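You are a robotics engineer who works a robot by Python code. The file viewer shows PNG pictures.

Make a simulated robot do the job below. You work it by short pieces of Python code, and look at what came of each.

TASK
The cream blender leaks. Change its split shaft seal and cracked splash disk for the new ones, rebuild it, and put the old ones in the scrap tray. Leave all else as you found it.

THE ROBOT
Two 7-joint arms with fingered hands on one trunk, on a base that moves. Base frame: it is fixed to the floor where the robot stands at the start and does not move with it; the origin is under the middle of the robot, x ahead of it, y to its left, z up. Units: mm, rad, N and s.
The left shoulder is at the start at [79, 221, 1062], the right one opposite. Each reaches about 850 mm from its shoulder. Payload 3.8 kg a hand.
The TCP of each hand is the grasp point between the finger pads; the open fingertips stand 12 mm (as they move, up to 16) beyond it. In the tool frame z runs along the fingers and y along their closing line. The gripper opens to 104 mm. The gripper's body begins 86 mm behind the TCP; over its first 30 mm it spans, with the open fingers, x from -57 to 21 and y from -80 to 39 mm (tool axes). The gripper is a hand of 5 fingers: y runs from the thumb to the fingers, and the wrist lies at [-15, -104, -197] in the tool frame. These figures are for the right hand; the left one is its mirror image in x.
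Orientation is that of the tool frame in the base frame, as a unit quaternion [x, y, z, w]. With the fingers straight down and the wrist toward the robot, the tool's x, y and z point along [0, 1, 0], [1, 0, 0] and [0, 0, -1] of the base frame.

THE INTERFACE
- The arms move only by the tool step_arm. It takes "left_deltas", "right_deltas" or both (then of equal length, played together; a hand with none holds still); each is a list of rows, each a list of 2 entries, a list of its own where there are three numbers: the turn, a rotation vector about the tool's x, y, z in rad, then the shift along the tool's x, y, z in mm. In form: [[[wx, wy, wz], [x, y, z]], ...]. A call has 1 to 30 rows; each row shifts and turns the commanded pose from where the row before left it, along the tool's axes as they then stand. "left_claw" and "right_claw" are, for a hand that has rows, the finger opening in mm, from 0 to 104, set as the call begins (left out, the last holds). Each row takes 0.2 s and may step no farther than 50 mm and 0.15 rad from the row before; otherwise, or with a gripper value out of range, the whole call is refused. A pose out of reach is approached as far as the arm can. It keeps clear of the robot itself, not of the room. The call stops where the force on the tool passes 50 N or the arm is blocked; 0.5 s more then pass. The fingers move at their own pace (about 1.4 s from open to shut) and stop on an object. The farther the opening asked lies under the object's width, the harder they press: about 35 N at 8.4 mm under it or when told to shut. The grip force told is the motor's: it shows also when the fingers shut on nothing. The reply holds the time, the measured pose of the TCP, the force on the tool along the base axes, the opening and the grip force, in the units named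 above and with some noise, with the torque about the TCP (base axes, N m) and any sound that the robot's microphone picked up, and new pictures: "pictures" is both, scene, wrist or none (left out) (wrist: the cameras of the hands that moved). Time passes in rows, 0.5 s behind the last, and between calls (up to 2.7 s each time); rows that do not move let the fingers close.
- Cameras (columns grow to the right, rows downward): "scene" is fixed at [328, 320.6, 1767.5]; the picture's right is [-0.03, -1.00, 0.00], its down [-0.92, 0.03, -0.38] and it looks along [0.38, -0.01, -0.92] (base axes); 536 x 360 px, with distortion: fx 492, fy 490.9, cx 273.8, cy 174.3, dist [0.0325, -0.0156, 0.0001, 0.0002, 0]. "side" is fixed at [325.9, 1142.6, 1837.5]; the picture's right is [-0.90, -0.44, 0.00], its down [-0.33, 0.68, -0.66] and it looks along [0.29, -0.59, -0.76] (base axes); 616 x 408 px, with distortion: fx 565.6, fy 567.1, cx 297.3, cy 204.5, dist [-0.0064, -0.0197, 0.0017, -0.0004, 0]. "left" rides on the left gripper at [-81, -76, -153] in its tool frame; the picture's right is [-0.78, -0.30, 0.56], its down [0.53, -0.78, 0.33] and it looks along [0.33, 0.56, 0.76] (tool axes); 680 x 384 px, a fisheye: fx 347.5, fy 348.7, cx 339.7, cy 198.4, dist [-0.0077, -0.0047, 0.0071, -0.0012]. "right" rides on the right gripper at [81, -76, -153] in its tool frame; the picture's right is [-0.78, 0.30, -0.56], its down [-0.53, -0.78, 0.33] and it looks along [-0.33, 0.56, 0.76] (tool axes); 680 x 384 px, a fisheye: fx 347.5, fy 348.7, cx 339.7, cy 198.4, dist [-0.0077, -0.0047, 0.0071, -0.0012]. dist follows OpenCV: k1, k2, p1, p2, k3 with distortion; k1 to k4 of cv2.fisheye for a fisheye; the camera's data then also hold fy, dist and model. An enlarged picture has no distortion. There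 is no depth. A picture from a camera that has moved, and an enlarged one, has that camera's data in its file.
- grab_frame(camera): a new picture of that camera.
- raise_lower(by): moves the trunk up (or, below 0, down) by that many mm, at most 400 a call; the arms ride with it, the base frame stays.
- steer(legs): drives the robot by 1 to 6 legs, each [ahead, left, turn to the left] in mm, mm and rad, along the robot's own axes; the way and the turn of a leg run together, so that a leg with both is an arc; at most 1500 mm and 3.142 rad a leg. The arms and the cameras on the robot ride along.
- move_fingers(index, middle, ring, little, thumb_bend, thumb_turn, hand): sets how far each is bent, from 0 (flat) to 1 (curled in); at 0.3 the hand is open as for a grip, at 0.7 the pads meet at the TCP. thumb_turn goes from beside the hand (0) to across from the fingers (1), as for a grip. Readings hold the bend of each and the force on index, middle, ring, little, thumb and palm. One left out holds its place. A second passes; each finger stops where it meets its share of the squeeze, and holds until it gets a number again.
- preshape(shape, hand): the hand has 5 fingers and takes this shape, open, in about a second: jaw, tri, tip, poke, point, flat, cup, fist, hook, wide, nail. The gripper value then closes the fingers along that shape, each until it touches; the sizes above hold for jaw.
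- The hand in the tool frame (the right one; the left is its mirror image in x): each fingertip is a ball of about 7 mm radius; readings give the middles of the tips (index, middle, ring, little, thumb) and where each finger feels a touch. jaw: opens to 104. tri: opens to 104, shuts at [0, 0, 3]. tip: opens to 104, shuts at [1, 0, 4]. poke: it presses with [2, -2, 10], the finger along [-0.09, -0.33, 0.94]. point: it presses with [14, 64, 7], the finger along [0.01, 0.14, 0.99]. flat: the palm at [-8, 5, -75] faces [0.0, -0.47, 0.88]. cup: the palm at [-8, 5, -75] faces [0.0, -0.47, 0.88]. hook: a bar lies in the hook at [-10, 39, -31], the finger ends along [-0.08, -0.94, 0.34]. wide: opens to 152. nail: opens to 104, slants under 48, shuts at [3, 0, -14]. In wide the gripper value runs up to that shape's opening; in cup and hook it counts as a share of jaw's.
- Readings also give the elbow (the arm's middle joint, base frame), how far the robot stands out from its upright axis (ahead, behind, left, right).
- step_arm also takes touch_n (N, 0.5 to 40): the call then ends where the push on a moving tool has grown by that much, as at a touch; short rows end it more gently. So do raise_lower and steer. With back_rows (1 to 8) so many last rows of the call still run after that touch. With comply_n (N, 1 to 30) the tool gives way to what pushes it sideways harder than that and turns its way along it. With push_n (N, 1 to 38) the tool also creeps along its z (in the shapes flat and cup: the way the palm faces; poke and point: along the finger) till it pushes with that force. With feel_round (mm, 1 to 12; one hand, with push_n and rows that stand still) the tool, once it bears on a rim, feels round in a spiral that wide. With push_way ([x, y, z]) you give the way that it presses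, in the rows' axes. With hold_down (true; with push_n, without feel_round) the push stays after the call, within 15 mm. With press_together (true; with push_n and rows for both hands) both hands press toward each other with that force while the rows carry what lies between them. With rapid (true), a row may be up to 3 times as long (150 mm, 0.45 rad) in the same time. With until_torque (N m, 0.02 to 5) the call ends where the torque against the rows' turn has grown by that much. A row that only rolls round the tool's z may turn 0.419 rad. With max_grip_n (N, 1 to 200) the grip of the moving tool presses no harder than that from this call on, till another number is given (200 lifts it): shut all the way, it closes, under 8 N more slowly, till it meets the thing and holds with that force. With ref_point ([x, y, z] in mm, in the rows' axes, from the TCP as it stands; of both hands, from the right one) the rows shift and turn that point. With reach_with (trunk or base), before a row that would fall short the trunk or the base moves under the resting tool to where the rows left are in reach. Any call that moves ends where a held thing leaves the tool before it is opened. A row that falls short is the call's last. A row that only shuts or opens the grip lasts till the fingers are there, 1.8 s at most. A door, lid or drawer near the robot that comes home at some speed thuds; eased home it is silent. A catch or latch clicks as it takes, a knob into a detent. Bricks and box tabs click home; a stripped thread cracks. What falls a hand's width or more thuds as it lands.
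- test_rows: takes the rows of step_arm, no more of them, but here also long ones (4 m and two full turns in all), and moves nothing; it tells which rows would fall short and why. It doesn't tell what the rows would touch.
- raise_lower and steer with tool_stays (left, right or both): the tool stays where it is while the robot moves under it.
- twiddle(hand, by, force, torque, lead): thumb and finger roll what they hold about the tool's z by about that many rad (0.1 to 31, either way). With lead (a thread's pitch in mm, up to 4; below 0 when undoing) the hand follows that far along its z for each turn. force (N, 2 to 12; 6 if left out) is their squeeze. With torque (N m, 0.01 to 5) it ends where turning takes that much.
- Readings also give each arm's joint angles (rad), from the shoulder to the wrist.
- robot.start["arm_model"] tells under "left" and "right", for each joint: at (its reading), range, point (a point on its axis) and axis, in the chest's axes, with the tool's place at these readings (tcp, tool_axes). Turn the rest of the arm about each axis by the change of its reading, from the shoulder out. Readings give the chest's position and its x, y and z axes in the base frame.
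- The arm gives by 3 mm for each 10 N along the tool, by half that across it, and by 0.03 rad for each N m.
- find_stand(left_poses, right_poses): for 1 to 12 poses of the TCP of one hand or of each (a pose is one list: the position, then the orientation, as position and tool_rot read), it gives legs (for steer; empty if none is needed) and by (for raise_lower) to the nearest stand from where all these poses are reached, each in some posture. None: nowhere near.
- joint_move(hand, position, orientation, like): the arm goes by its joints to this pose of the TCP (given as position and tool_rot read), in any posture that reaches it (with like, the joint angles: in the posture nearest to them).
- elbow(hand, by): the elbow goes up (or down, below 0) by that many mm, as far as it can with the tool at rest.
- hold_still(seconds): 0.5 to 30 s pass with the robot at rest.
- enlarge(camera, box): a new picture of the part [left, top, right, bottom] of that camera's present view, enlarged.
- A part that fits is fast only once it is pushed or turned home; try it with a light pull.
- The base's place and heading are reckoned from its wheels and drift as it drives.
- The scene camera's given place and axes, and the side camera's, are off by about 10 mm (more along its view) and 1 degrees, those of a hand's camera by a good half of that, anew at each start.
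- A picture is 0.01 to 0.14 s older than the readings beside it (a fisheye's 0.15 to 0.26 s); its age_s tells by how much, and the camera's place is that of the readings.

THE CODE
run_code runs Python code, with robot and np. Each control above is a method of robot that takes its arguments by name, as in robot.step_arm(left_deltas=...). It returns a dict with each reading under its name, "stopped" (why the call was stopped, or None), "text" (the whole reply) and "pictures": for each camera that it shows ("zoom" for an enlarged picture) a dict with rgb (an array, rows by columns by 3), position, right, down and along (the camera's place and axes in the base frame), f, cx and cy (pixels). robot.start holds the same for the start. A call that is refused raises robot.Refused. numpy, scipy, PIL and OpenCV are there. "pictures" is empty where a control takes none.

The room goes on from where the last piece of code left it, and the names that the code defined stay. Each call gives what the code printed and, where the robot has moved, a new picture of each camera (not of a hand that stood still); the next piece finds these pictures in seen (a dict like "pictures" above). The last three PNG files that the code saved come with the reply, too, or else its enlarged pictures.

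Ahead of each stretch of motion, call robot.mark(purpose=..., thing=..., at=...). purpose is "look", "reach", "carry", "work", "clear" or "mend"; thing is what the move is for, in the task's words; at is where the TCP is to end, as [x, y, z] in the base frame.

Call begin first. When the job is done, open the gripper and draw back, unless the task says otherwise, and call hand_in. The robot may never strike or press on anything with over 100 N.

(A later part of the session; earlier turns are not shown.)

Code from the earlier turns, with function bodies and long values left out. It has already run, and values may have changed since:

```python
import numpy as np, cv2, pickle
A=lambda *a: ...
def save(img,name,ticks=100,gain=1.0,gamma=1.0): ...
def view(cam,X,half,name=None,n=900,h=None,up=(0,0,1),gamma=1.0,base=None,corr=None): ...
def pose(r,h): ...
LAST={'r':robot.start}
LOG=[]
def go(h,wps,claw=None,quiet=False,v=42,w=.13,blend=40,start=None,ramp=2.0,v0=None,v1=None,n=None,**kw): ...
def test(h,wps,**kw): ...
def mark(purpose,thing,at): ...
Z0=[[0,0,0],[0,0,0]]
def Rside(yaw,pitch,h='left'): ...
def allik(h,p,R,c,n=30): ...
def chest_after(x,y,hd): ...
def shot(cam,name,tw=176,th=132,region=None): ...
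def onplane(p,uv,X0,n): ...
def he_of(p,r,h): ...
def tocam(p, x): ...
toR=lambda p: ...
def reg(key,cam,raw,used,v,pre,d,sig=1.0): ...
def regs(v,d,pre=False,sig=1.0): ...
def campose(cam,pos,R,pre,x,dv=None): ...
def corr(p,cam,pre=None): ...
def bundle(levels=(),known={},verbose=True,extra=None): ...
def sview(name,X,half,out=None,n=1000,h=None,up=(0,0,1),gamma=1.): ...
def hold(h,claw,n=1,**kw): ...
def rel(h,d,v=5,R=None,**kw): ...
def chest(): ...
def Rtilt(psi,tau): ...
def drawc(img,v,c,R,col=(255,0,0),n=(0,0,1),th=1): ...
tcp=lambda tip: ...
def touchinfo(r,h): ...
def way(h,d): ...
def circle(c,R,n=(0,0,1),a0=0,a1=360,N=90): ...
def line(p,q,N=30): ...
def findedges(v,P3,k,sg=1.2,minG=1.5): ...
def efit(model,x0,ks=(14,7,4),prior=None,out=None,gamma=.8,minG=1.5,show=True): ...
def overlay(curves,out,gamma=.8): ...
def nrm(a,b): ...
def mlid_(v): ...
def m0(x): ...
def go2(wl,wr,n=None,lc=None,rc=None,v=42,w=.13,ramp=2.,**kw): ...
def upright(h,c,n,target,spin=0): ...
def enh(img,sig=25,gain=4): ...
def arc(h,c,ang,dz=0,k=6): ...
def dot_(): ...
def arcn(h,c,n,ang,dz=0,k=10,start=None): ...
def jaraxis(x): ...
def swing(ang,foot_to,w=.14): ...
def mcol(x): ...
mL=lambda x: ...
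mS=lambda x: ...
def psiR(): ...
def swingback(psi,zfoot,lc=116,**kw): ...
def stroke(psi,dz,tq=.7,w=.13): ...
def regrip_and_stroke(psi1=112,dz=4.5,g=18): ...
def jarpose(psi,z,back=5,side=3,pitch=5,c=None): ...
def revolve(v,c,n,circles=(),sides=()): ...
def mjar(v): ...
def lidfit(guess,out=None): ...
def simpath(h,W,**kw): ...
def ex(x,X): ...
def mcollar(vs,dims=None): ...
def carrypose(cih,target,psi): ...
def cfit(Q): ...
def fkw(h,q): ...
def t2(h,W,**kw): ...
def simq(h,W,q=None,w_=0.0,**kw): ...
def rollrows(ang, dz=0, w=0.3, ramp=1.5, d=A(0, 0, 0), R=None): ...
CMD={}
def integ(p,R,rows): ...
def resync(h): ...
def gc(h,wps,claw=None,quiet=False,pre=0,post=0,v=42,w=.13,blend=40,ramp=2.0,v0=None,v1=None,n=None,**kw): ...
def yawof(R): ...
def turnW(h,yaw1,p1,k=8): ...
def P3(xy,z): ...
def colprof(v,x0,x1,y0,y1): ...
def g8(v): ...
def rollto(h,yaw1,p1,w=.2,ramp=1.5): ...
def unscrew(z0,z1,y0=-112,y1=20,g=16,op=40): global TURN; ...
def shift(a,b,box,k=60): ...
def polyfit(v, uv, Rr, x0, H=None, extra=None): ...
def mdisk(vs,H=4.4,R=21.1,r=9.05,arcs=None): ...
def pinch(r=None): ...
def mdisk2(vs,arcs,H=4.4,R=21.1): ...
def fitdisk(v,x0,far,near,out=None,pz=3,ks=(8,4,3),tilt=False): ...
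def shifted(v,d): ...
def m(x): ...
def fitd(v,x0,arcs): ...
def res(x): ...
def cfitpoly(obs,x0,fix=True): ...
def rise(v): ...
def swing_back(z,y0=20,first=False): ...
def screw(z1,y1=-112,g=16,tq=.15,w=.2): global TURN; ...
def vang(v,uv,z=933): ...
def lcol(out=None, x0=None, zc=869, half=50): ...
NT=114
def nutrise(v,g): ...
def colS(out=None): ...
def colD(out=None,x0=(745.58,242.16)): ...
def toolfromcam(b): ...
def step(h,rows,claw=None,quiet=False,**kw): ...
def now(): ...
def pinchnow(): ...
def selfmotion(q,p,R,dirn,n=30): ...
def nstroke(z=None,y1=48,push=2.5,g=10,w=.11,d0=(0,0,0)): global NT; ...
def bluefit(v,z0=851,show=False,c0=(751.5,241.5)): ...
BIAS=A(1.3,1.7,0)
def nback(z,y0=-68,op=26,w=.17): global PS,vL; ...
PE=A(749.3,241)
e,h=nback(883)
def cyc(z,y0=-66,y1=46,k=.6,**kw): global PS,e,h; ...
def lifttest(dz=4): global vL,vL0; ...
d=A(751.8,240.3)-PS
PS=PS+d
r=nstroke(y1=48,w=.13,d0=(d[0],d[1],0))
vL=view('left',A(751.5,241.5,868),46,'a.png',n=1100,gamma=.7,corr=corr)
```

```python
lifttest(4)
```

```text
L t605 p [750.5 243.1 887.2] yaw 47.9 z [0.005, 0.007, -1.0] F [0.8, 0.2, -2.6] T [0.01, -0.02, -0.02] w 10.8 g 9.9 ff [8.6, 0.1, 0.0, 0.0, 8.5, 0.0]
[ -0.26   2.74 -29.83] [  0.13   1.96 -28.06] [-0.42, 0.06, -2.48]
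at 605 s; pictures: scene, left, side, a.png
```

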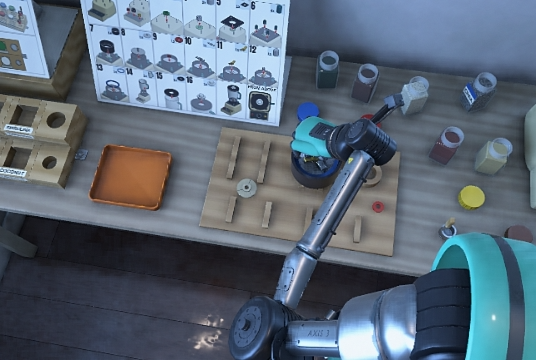

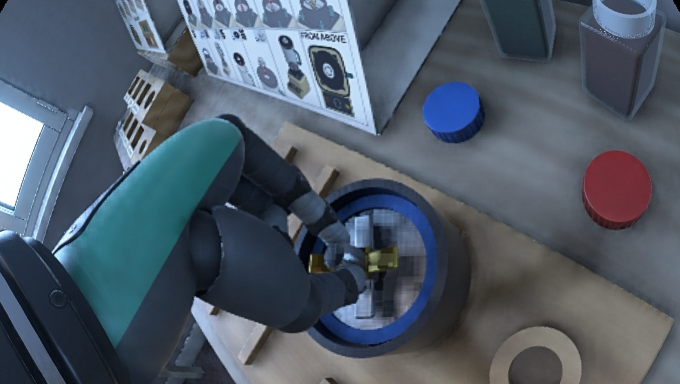

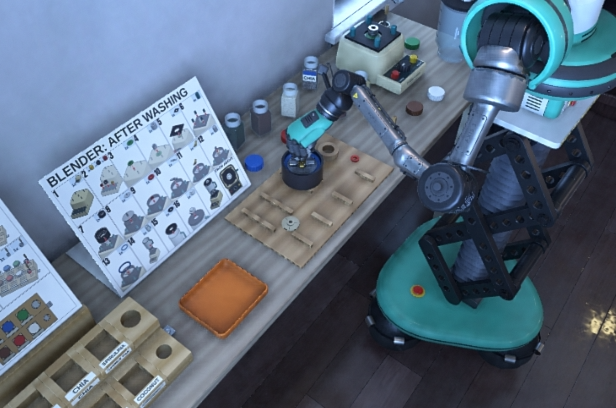

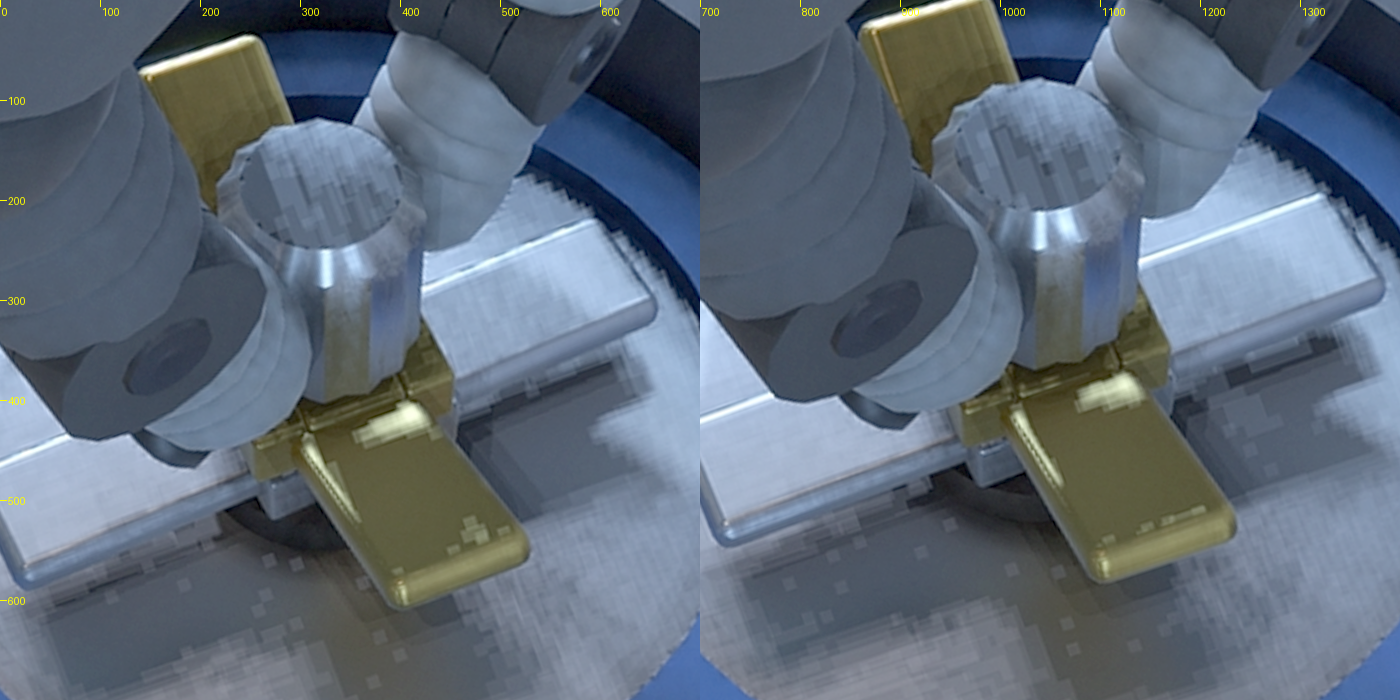

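```python
r=gc('left',[(P3(PE+A(.5,.5),882),CMD['left'][1])],n=2)
def nback(z,y0=-68,op=26,w=.17):
    global PS,vL
    r=step('left',[Z0,Z0]+rollto('left',y0,P3(PS,z),w=w),claw=op)
    vL=view('left',A(751.5,241.5,868),46,n=1100,gamma=.7,corr=corr); g=bluefit(vL); pn=pinchnow(); e=g[:2]-(CMD['left'][1]@BIAS)[:2]-pn[:2]; h=nutrise(vL,g)
    print('  turned',round(NT),'gasket',g,'pinch',pn,'err',e,'tips over gasket %.1f'%(pn[2]-g[2]),'rise',h, A(r['left_joint angles']))
    im=g8(vL).copy(); drawc(im,vL,g,37.1); drawc(im,vL,g+A(0,0,31.4+h[0]),6.2); save(im[200:1000,150:1000],'a.png'); return e,h
PS=A(751,241)
e,h=nback(885,y0=-38)
v,c=colD(x0=(750,242.5),out='b.png')
```

```text
L t606 p [750.5 242.3 882.8] yaw 48.1 z [0.003, 0.003, -1.0] F [0.4, 0.6, -1.7] T [-0.01, -0.02, 0.0] w 10.8 g 9.7 ff [8.6, 0.0, 0.1, 0.1, 8.6, 0.0]
L t610 p [750.9 240.1 886.3] yaw -37.9 z [0.002, 0.01, -1.0] F [0.3, -0.1, -0.1] T [0.0, 0.02, -0.02] w 25.9 g 0.1 ff [0.0, 0.1, 0.1, 0.0, 0.0, 0.0]
  turned 1266 gasket [750.12 240.96 849.36] pinch [750.38 243.17 882.54] err [-2.41 -2.18] tips over gasket 33.2 rise (np.float64(3.7), np.float64(37.2)) [-0.79  1.15  0.48  1.98  1.34 -0.72 -0.33]
fit [751.35 243.13] n 70 med 1.19 inl 0.64
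at 611 s; pictures: scene, left, side, a.png, b.png
```

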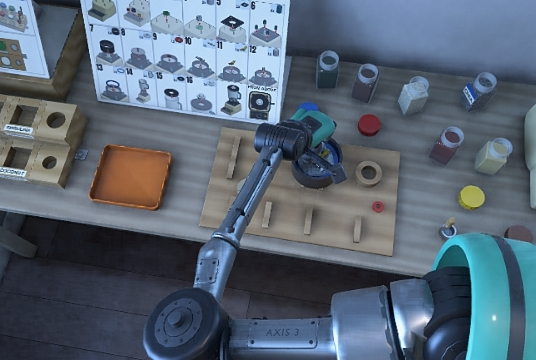

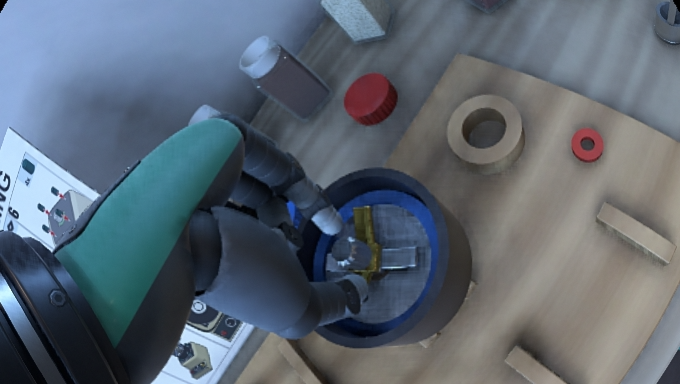

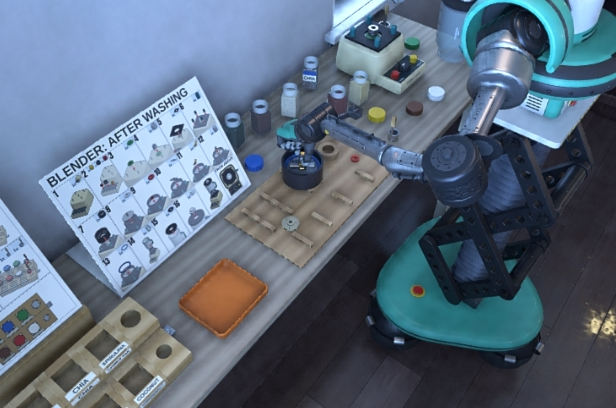

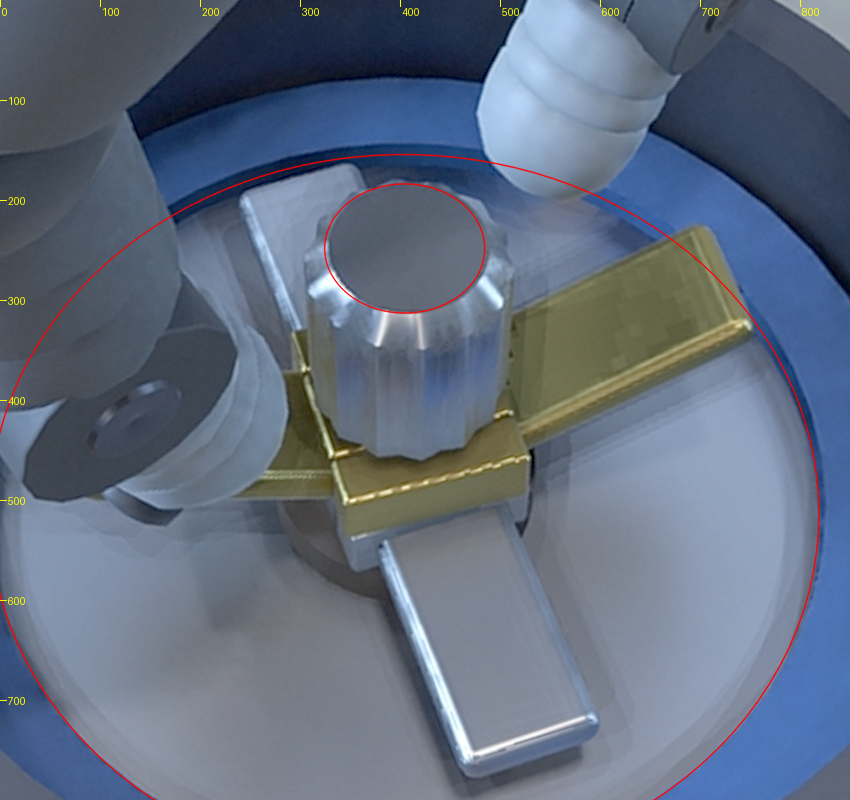

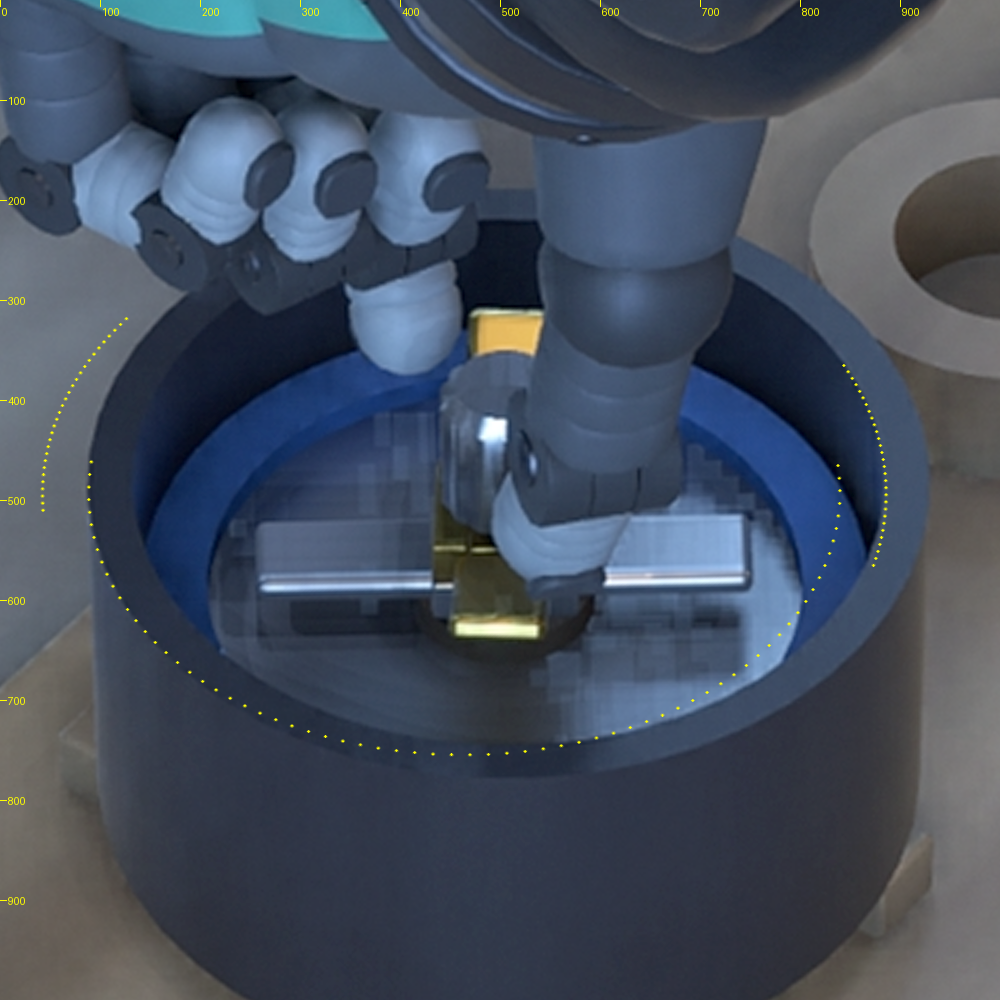

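```python
v,c=colD(x0=(745.5,240.5),out='b.png')
vC=view('scene',A(745,242,850),100,'c.png',n=900,gamma=.8,corr=corr)
print(LAST['r']['text'][-300:])
```

```text
fit [747.13 239.22] n 129 med 0.40 inl 0.95
urn about the tool's z of: [2.967, -4.712]
trunk travel left (down, up): [-333.0, 123.0]
robot x, y, heading: [295.0, -58.5, -0.24]
stands out: [602.0, 351.0, 561.0, 473.0]
chest position: [280.8, -57.4, 1261.9]
chest axes: [[0.9696, -0.2413, -0.0414], [0.2415, 0.9704, 0.0], [0.0402, -0.01, 0.9991]]
at 611 s; pictures: b.png, c.png
```

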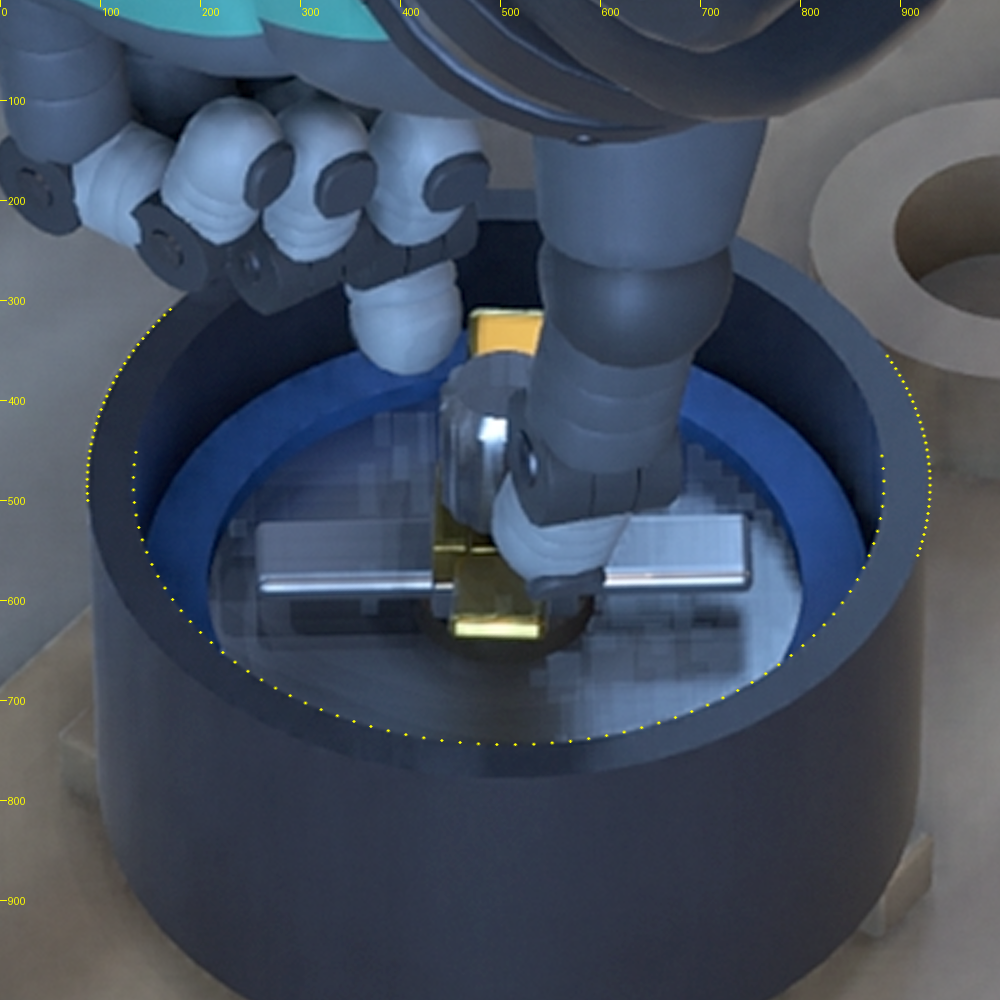

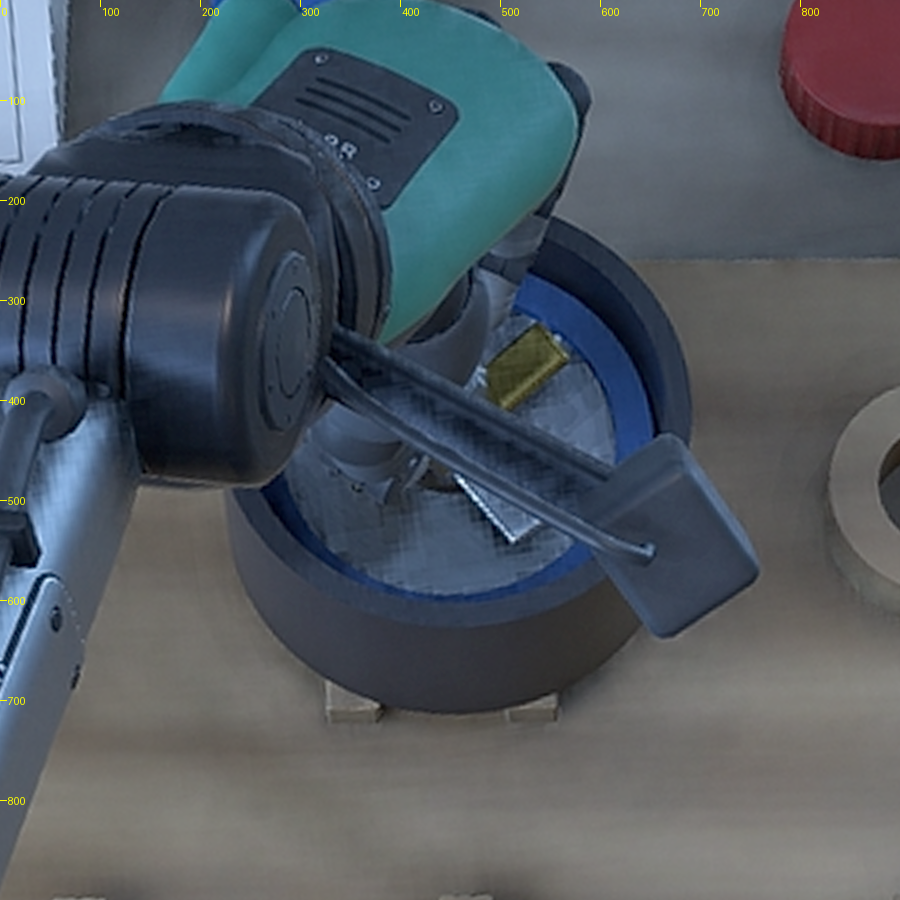

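```python
PE=A(747.2,239.0)
d=A(-2.2,-2.0); PS=PS+d
r=nstroke(y1=68,w=.13,d0=(d[0],d[1],-.8)); print(NT,r['left_touch'],A(r['left_fingertips'])[[0,4]].tolist(),A(r['left_joint angles']))
vL=view('left',A(749,240,868),46,'b.png',n=1100,gamma=.7,corr=corr)
v,c=colD(x0=(747.1,239.2))
```

```text
L t614 p [748.2 240.1 881.2] yaw 68.1 z [-0.001, 0.006, -1.0] F [-0.8, -0.3, 2.6] T [0.04, 0.0, -0.03] w 11.5 g 10.6 ff [9.8, 0.1, 0.0, 0.0, 9.5, 0.0]
1371.9942623551635 [[0.8, 7.5, 4.6], None, None, None, [-0.8, -9.6, 1.6]] [[-1.5, 10.9, 4.1], [0.3, -14.0, 2.9]] [-0.08  0.5   0.    2.06 -0.15 -1.88  1.46]
fit [746.69 239.35] n 130 med 0.33 inl 0.92
at 615 s; pictures: scene, left, side, b.png
```

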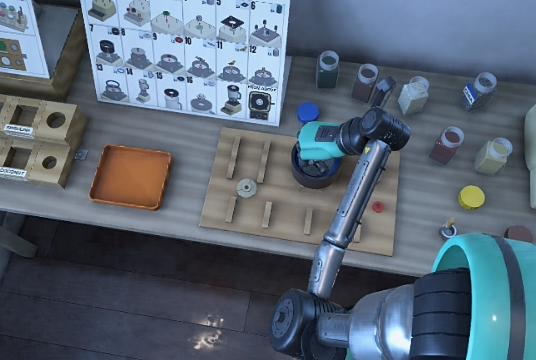

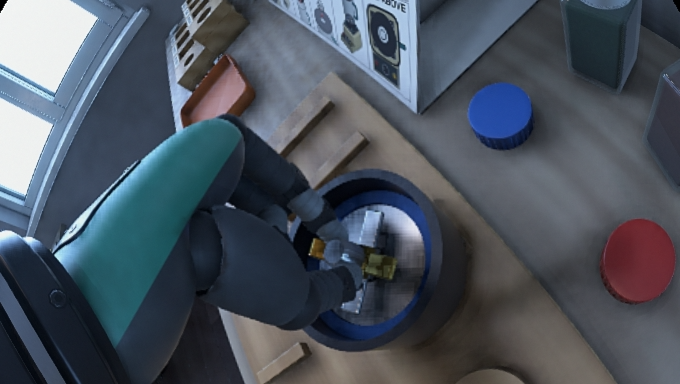

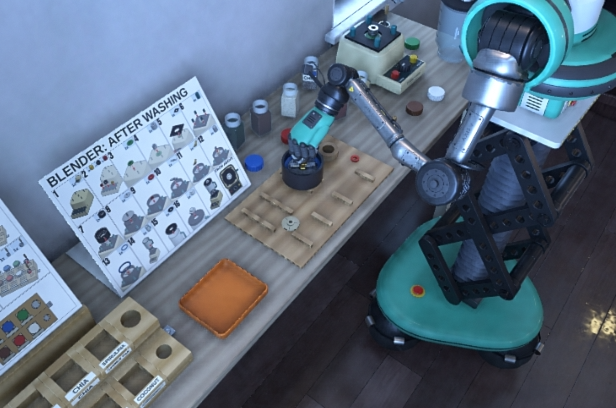

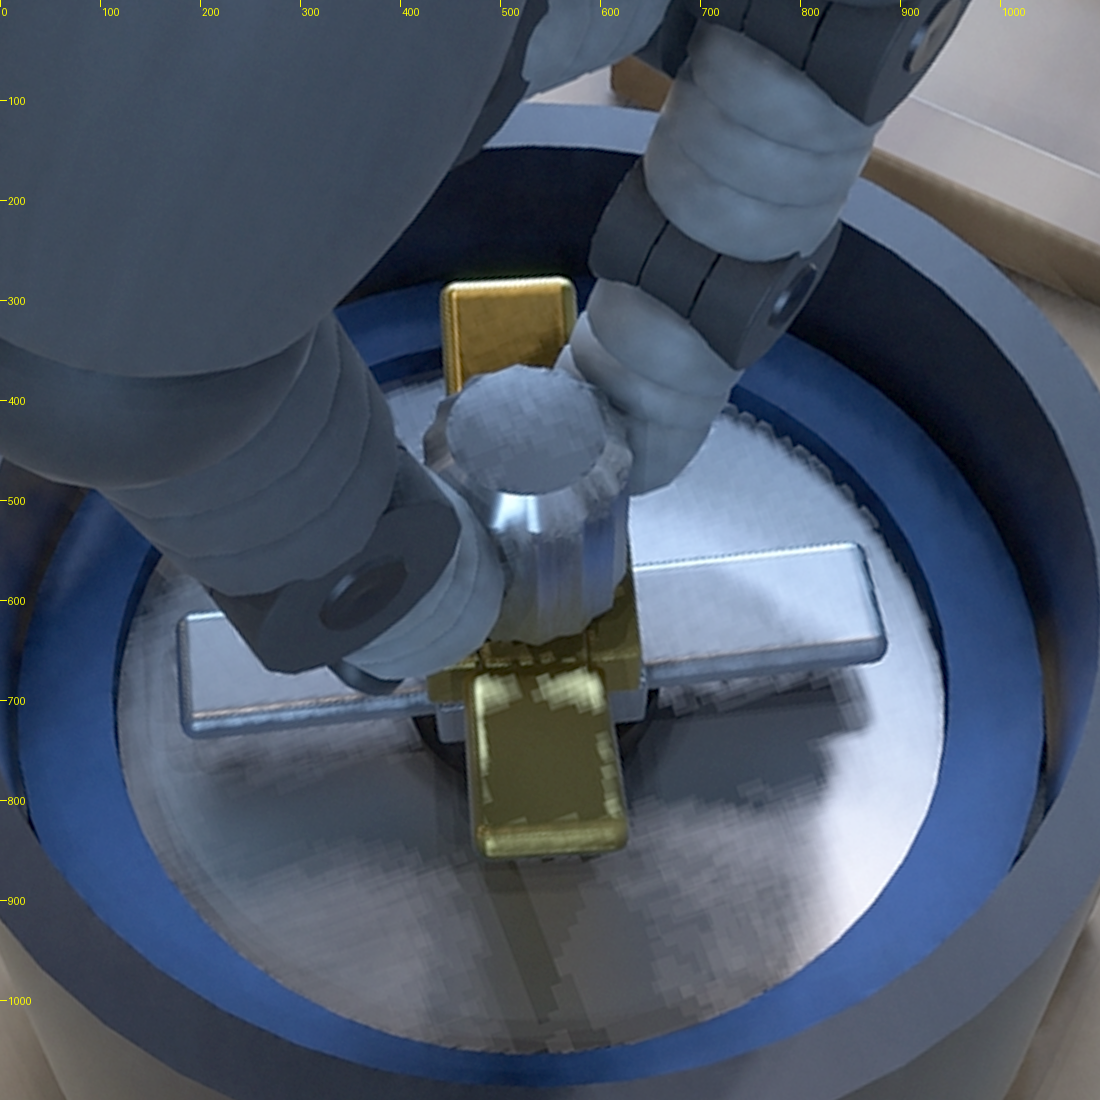

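```python
VE=[vL]
def cyc2(z,y0=-38,y1=68,k=.5):
    global PS,e,h,vL
    e,h=nback(z,y0=y0)
    d=np.clip(e*k,-2,2); PS=PS+d
    r=nstroke(y1=y1,w=.14,d0=(d[0],d[1],0)); print('   ',round(NT),'touch',r['left_touch'],A(r['left_fingertips'])[[0,4]].tolist(),r['text'][-200:] if 'sound' in r['text'] else '')
    vL=view('left',A(749,240,868),46,n=1100,gamma=.7,corr=corr); VE.append(vL)
    save(np.hstack([g8(u)[220:920,300:800] for u in VE[-3:]]),'b.png')
cyc2(885)
```

```text
L t619 p [749.5 240.  885.5] yaw -38.0 z [0.005, 0.007, -1.0] F [-0.2, 0.1, -0.3] T [0.02, 0.04, 0.0] w 25.9 g 0.1 ff [0.0, 0.0, 0.0, 0.1, 0.0, 0.1]
  turned 1372 gasket [749.55 240.14 850.16] pinch [748.74 241.84 881.27] err [-1.32 -1.68] tips over gasket 31.1 rise (np.float64(3.7), np.float64(37.0)) [-0.78  1.13  0.48  1.99  1.33 -0.73 -0.33]
L t623 p [746.7 239.4 881.2] yaw 68.1 z [0.005, 0.007, -1.0] F [-0.5, -0.7, 3.3] T [-0.04, 0.03, -0.04] w 11.7 g 10.0 ff [8.5, 0.0, 0.0, 0.0, 9.5, 0.0]
    1478 touch [[-1.7, 6.2, 3.2], None, None, None, [-0.9, -9.4, 0.9]] [[-0.5, 10.1, 3.6], [0.3, -14.9, 3.0]]
at 623 s; pictures: scene, side, a.png, b.png
```

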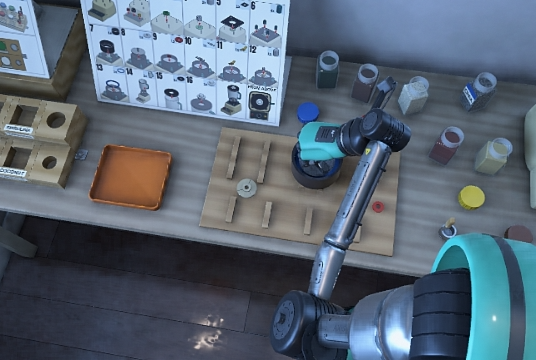

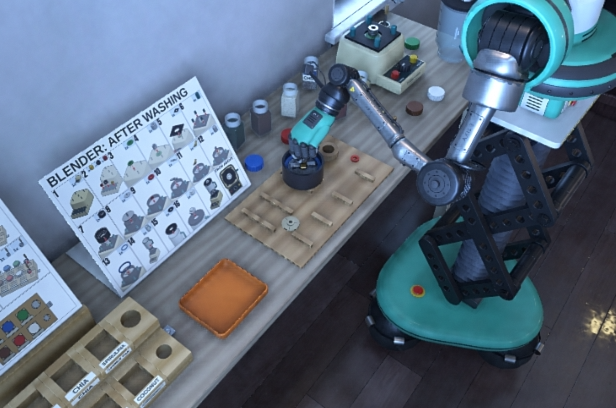

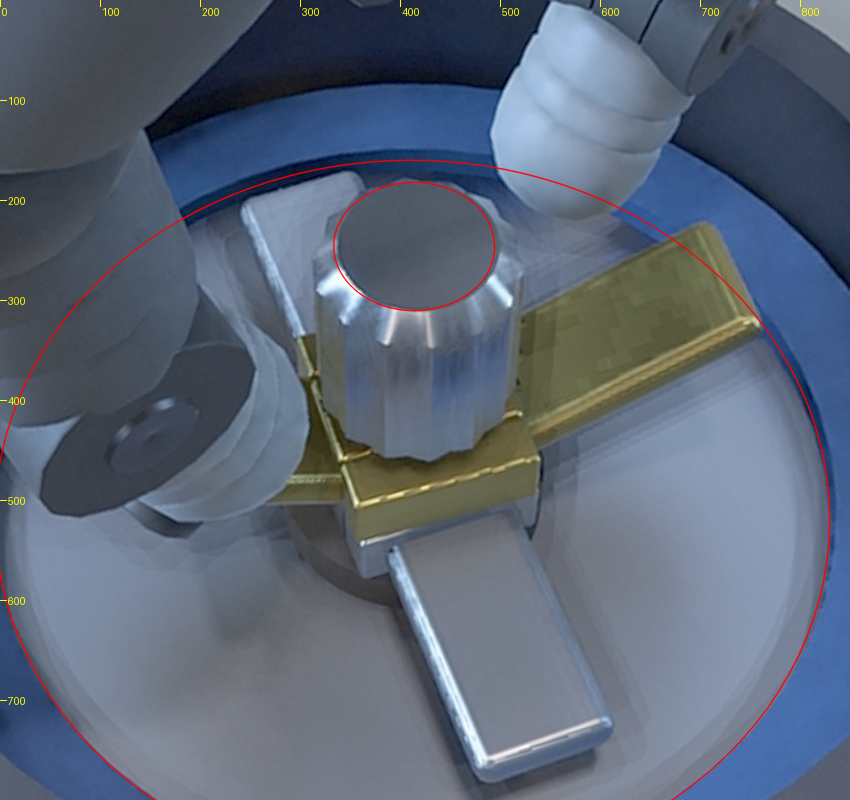

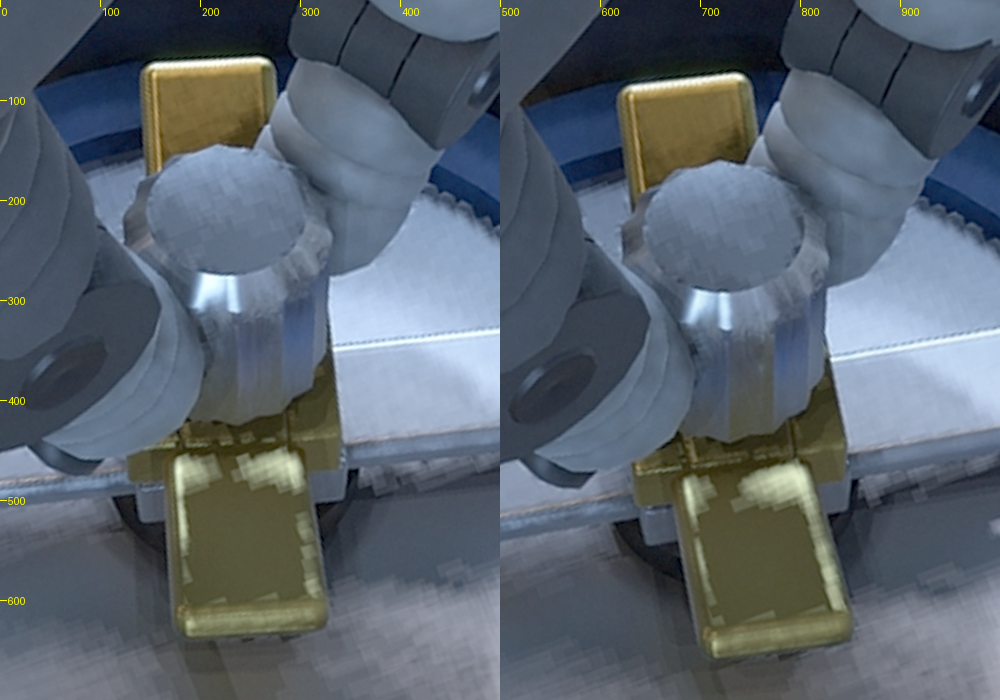

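```python
cyc2(885.5)
```

```text
L t627 p [748.9 238.5 887.3] yaw -37.9 z [0.005, 0.004, -1.0] F [0.1, -0.1, -0.7] T [0.03, 0.01, -0.03] w 26.3 g 0.0 ff [0.1, 0.0, 0.0, 0.0, 0.0, 0.0]
  turned 1478 gasket [750.36 237.33 849.79] pinch [748.72 240.13 883.42] err [-0.49 -2.78] tips over gasket 33.6 rise (np.float64(3.9), np.float64(37.2)) [-0.79  1.13  0.5   2.    1.33 -0.73 -0.33]
L t631 p [747.3 239.5 884.1] yaw 68.0 z [-0.002, 0.002, -1.0] F [-0.8, -0.4, 2.6] T [-0.03, 0.01, -0.03] w 11.8 g 9.8 ff [8.5, 0.0, 0.1, 0.0, 9.5, 0.0]
    1584 touch [[-0.9, 7.3, 3.4], None, None, None, [-1.5, -8.7, 2.0]] [[-1.0, 11.4, 4.8], [-0.1, -14.7, 2.4]]
at 631 s; pictures: scene, side, a.png, b.png
```

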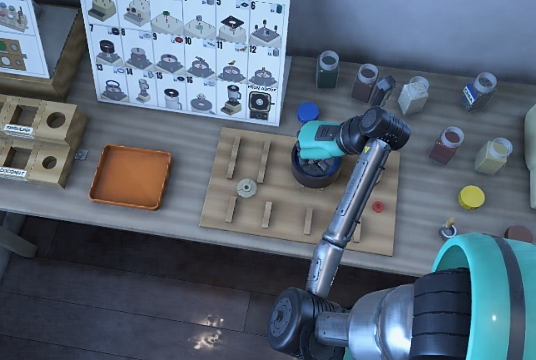

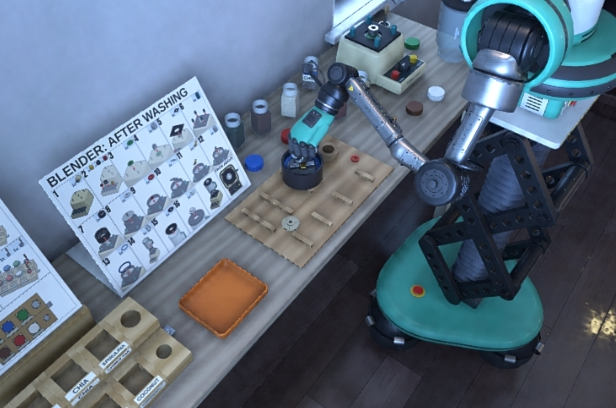

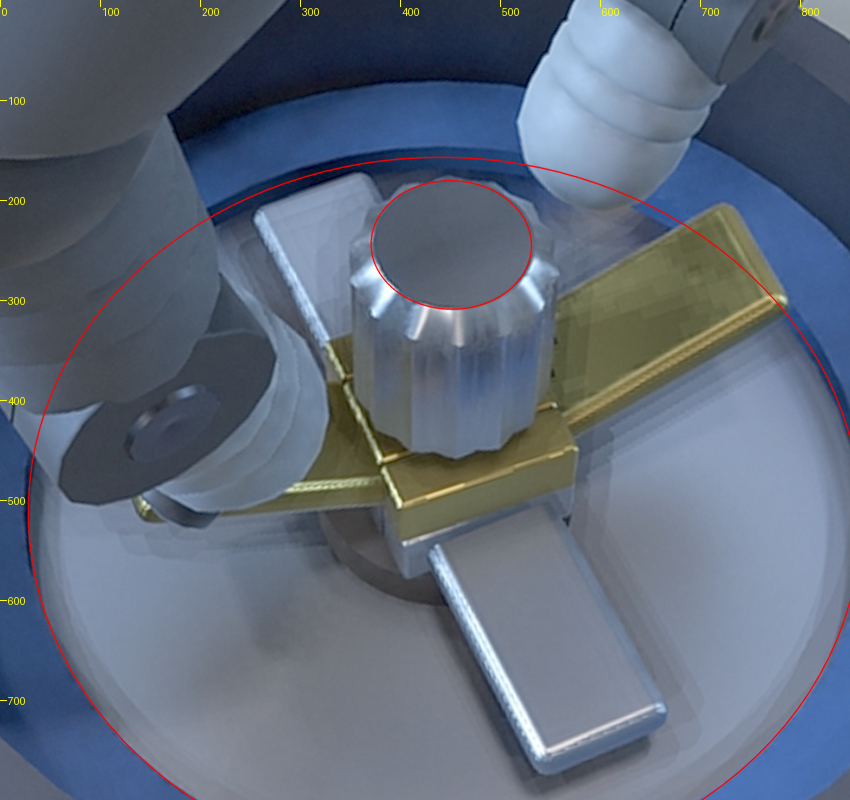

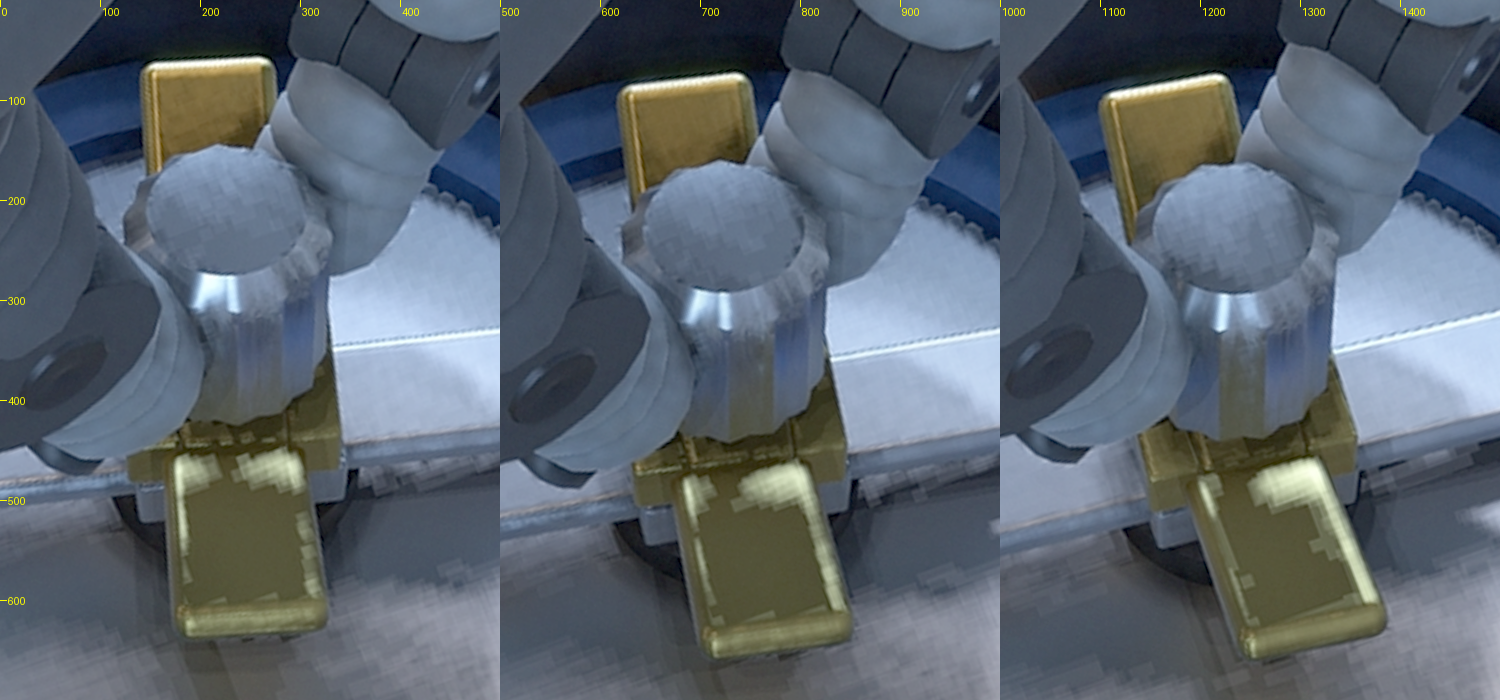

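```python
PNUT=(CMD['left'][0].copy(),now()[0],NT)
r=gc('left',[(CMD['left'][0]+A(0,0,8),CMD['left'][1])],n=3,post=2); print(r.get('left_mean force'))
vL=view('left',A(749,240,872),46,'a.png',n=1100,gamma=.7,corr=corr)
```

```text
L t632 p [747.3 240.  890.3] yaw 68.0 z [-0.002, 0.002, -1.0] F [0.0, 0.5, -2.6] T [-0.02, 0.02, -0.02] w 12.4 g 9.3 ff [5.0, 0.1, 0.0, 0.1, 5.1, 0.0]
[0.18, 0.14, -1.98]
at 633 s; pictures: scene, left, side, a.png
```

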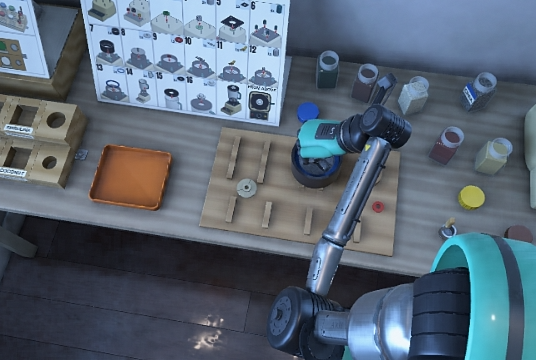

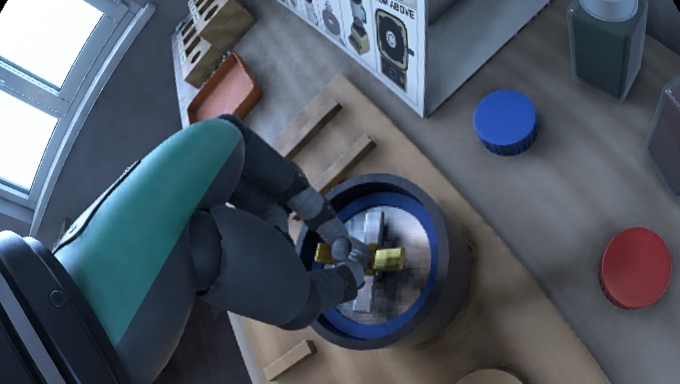

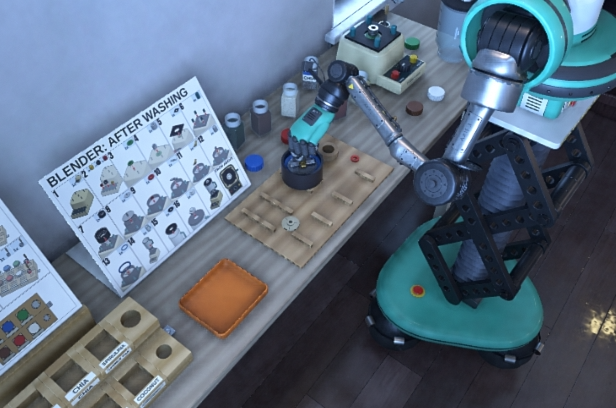

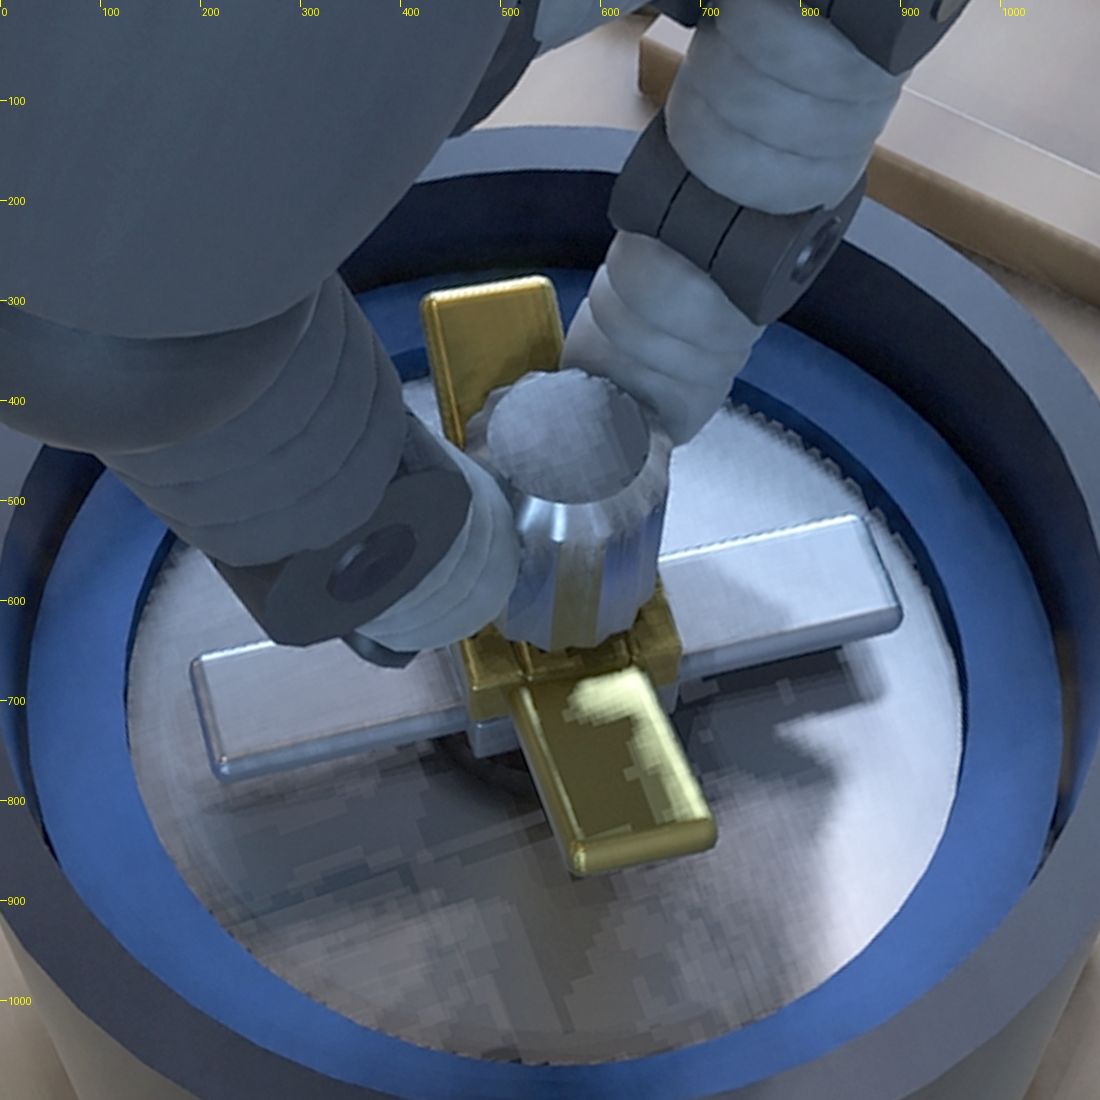

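```python
r=gc('left',[(CMD['left'][0]-A(0,0,7),CMD['left'][1])],n=3,post=2); print(r.get('left_mean force'))
vL=view('left',A(749,240,868),46,'a.png',n=1100,gamma=.7,corr=corr)
print(len(LOG),type(LOG[0]))
for l in LOG:
    if isinstance(l,dict): 
        t=l.get('time_s',0)
        if 230<t<400 and 'left_position' in l: print(t,l['left_position'],round(yawof(pose(l,'left')[1])),l['left_wrist_force'],l['left_gripper_width'],l.get('stopped'),l.get('sound') or l.get('sounds') or '')
```

```text
L t634 p [748.7 240.9 885. ] yaw 68.0 z [0.001, 0.004, -1.0] F [-1.3, 0.2, 0.7] T [-0.02, 0.01, 0.01] w 12.3 g 10.2 ff [8.7, 0.0, 0.1, 0.0, 9.0, 0.1]
[-0.49, -0.22, -0.24]
204 <class 'dict'>
233.6 [776.4, -301.3, 932.1] 20 [0.3, -2.1, -5.0] 20.2 None 
237.9 [776.3, -300.5, 930.2] -112 [0.3, 1.0, 0.0] 40.0 None 
242.2 [777.1, -297.6, 932.2] 20 [-2.0, -0.7, -4.1] 20.4 None 
246.8 [776.2, -299.0, 930.9] -112 [-0.3, 0.8, -1.1] 39.8 None 
250.7 [777.7, -298.9, 932.7] 20 [-2.6, 0.8, -3.6] 20.1 None 
255.7 [776.4, -301.0, 930.8] -112 [-0.5, 0.4, 0.6] 38.3 None 
259.8 [776.2, -299.0, 934.2] 20 [0.3, 0.9, -6.5] 20.4 None 
263.4 [778.5, -298.2, 933.5] -14 [0.6, -0.1, -0.1] 44.2 None 
264.3 [778.0, -298.4, 933.4] -13 [1.1, 0.3, -0.9] 93.9 None 
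266.7 [776.3, -298.6, 928.9] -13 [-0.4, 0.0, 0.4] 33.2 None 
306.8 [773.8, -301.0, 933.7] 16 [-0.3, 1.1, -0.7] 24.2 it has come off its thread and is still held 
310.8 [786.5, -254.2, 929.4] -90 [0.5, 0.0, 0.3] 26.4 None 
312.4 [786.8, -256.1, 923.8] -90 [0.2, -0.3, 0.2] 27.2 stopped in row 5 (left hand): the force on the tool changed by as much as was asked; the commanded pose now lies on the row's line, as far along as the tool got 
314.2 [786.8, -255.2, 924.6] -90 [0.4, 0.2, -0.6] 36.1 None 
317.2 [777.0, -297.4, 957.2] -39 [0.7, -0.7, 0.0] 36.5 None 
318.1 [777.1, -297.5, 957.4] -39 [0.0, -0.4, 0.5] 101.8 None 
321.9 [778.0, -297.8, 922.0] -39 [-0.2, -0.2, 0.1] 26.1 None 
324.3 [778.5, -297.6, 904.5] -39 [0.9, -0.3, 1.9] 26.1 stopped in row 10 (left hand): the force on the tool changed by as much as was asked; the commanded pose now lies on the row's line, as far along as the tool got 
325.4 [779.2, -296.6, 903.4] -39 [-0.2, -0.4, 0.5] 15.6 stopped in row 1 (left hand): the held thing left the tool; the commanded pose is now the measured one 
326.7 [779.3, -297.7, 903.2] -39 [-0.8, 1.2, 4.3] 13.8 None 
328.4 [777.9, -296.4, 931.4] -39 [-0.2, -0.8, 0.0] 13.6 None 
333.6 [703.8, 391.5, 826.6] -8 [-0.5, 1.0, 0.1] 13.3 None 
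335.9 [708.3, 388.4, 810.2] 18 [-0.7, 0.6, -0.4] 12.3 None 
337.5 [706.2, 388.7, 806.5] 18 [0.9, 1.2, -0.4] 13.0 stopped in row 6 (left hand): the force on the tool changed by as much as was asked; the commanded pose now lies on the row's line, as far along as the tool got 
338.9 [706.8, 387.5, 807.8] 18 [-0.3, 0.7, -1.0] 25.3 None 
341.8 [666.2, 414.0, 825.5] -11 [-0.1, 0.0, -0.2] 25.3 None 
344.3 [665.4, 417.6, 815.6] -11 [0.3, 0.3, 2.5] 24.5 stopped in row 10 (left hand): the force on the tool changed by as much as was asked; the commanded pose now lies on the row's line, as far along as the tool got 
346.3 [664.9, 417.1, 816.1] -11 [-0.1, -0.5, 3.1] 11.3 None 
347.8 [665.1, 416.9, 846.8] -11 [0.2, 0.1, 0.3] 10.5 None 
351.2 [733.2, 136.7, 969.9] -22 [-0.6, -0.3, -0.2] 0.0 stopped in row 11 (left hand): the held thing left the tool; the commanded pose is now the measured one 
354.2 [592.5, 134.5, 820.4] -40 [-0.1, -0.2, -0.5] 48.4 None 
356.4 [593.9, 134.2, 803.0] -40 [0.6, 1.1, 1.2] 48.0 stopped in row 9 (left hand): the force on the tool changed by as much as was asked; the commanded pose now lies on the row's line, as far along as the tool got 
357.4 [593.8, 133.9, 802.6] -40 [-0.2, -0.1, 4.3] 47.0 None 
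358.6 [594.2, 133.9, 802.2] -40 [-0.5, -0.3, 3.2] 34.3 None 
359.7 [592.9, 134.5, 818.3] -40 [0.7, 0.5, -0.4] 32.9 None 
361.7 [593.1, 134.5, 818.0] -40 [0.1, -0.5, -0.9] 32.9 None 
366.8 [778.9, -297.8, 925.0] -32 [-0.1, -0.1, 0.8] 32.9 None 
368.9 [777.7, -299.7, 913.9] -32 [0.0, 0.4, -0.2] 31.9 stopped in row 8 (left hand): the force on the tool changed by as much as was asked; the commanded pose now lies on the row's line, as far along as the tool got 
371.9 [779.5, -297.3, 905.9] -32 [-0.3, 0.7, 2.0] 32.6 stopped in row 11 (left hand): the force on the tool changed by as much as was asked; the commanded pose now lies on the row's line, as far along as the tool got 
373.4 [778.7, -298.2, 906.1] -32 [0.7, 0.1, 0.1] 42.0 None 
376.2 [786.8, -258.1, 963.4] -72 [0.1, 0.0, -1.1] 42.0 None 
377.1 [786.7, -258.3, 963.4] -72 [-1.0, -0.5, 0.0] 98.4 None 
380.3 [785.0, -257.1, 928.1] -72 [0.6, 0.5, -0.8] 42.8 None 
381.7 [785.1, -257.0, 928.2] -72 [0.5, 0.2, -0.1] 24.2 None 
386.0 [778.4, -302.1, 940.8] 20 [-0.4, 0.2, -0.5] 22.3 None 
388.8 [776.4, -300.3, 933.6] 20 [0.2, 0.0, 1.3] 22.6 stopped in row 11 (left hand): the force on the tool changed by as much as was asked; the commanded pose now lies on the row's line, as far along as the tool got 
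393.4 [775.3, -298.9, 931.2] -112 [-0.7, 1.2, 3.4] 22.6 None 
398.6 [776.8, -299.8, 930.9] 20 [0.5, -1.0, -0.3] 41.1 None
at 634 s; pictures: scene, left, side, a.png
```

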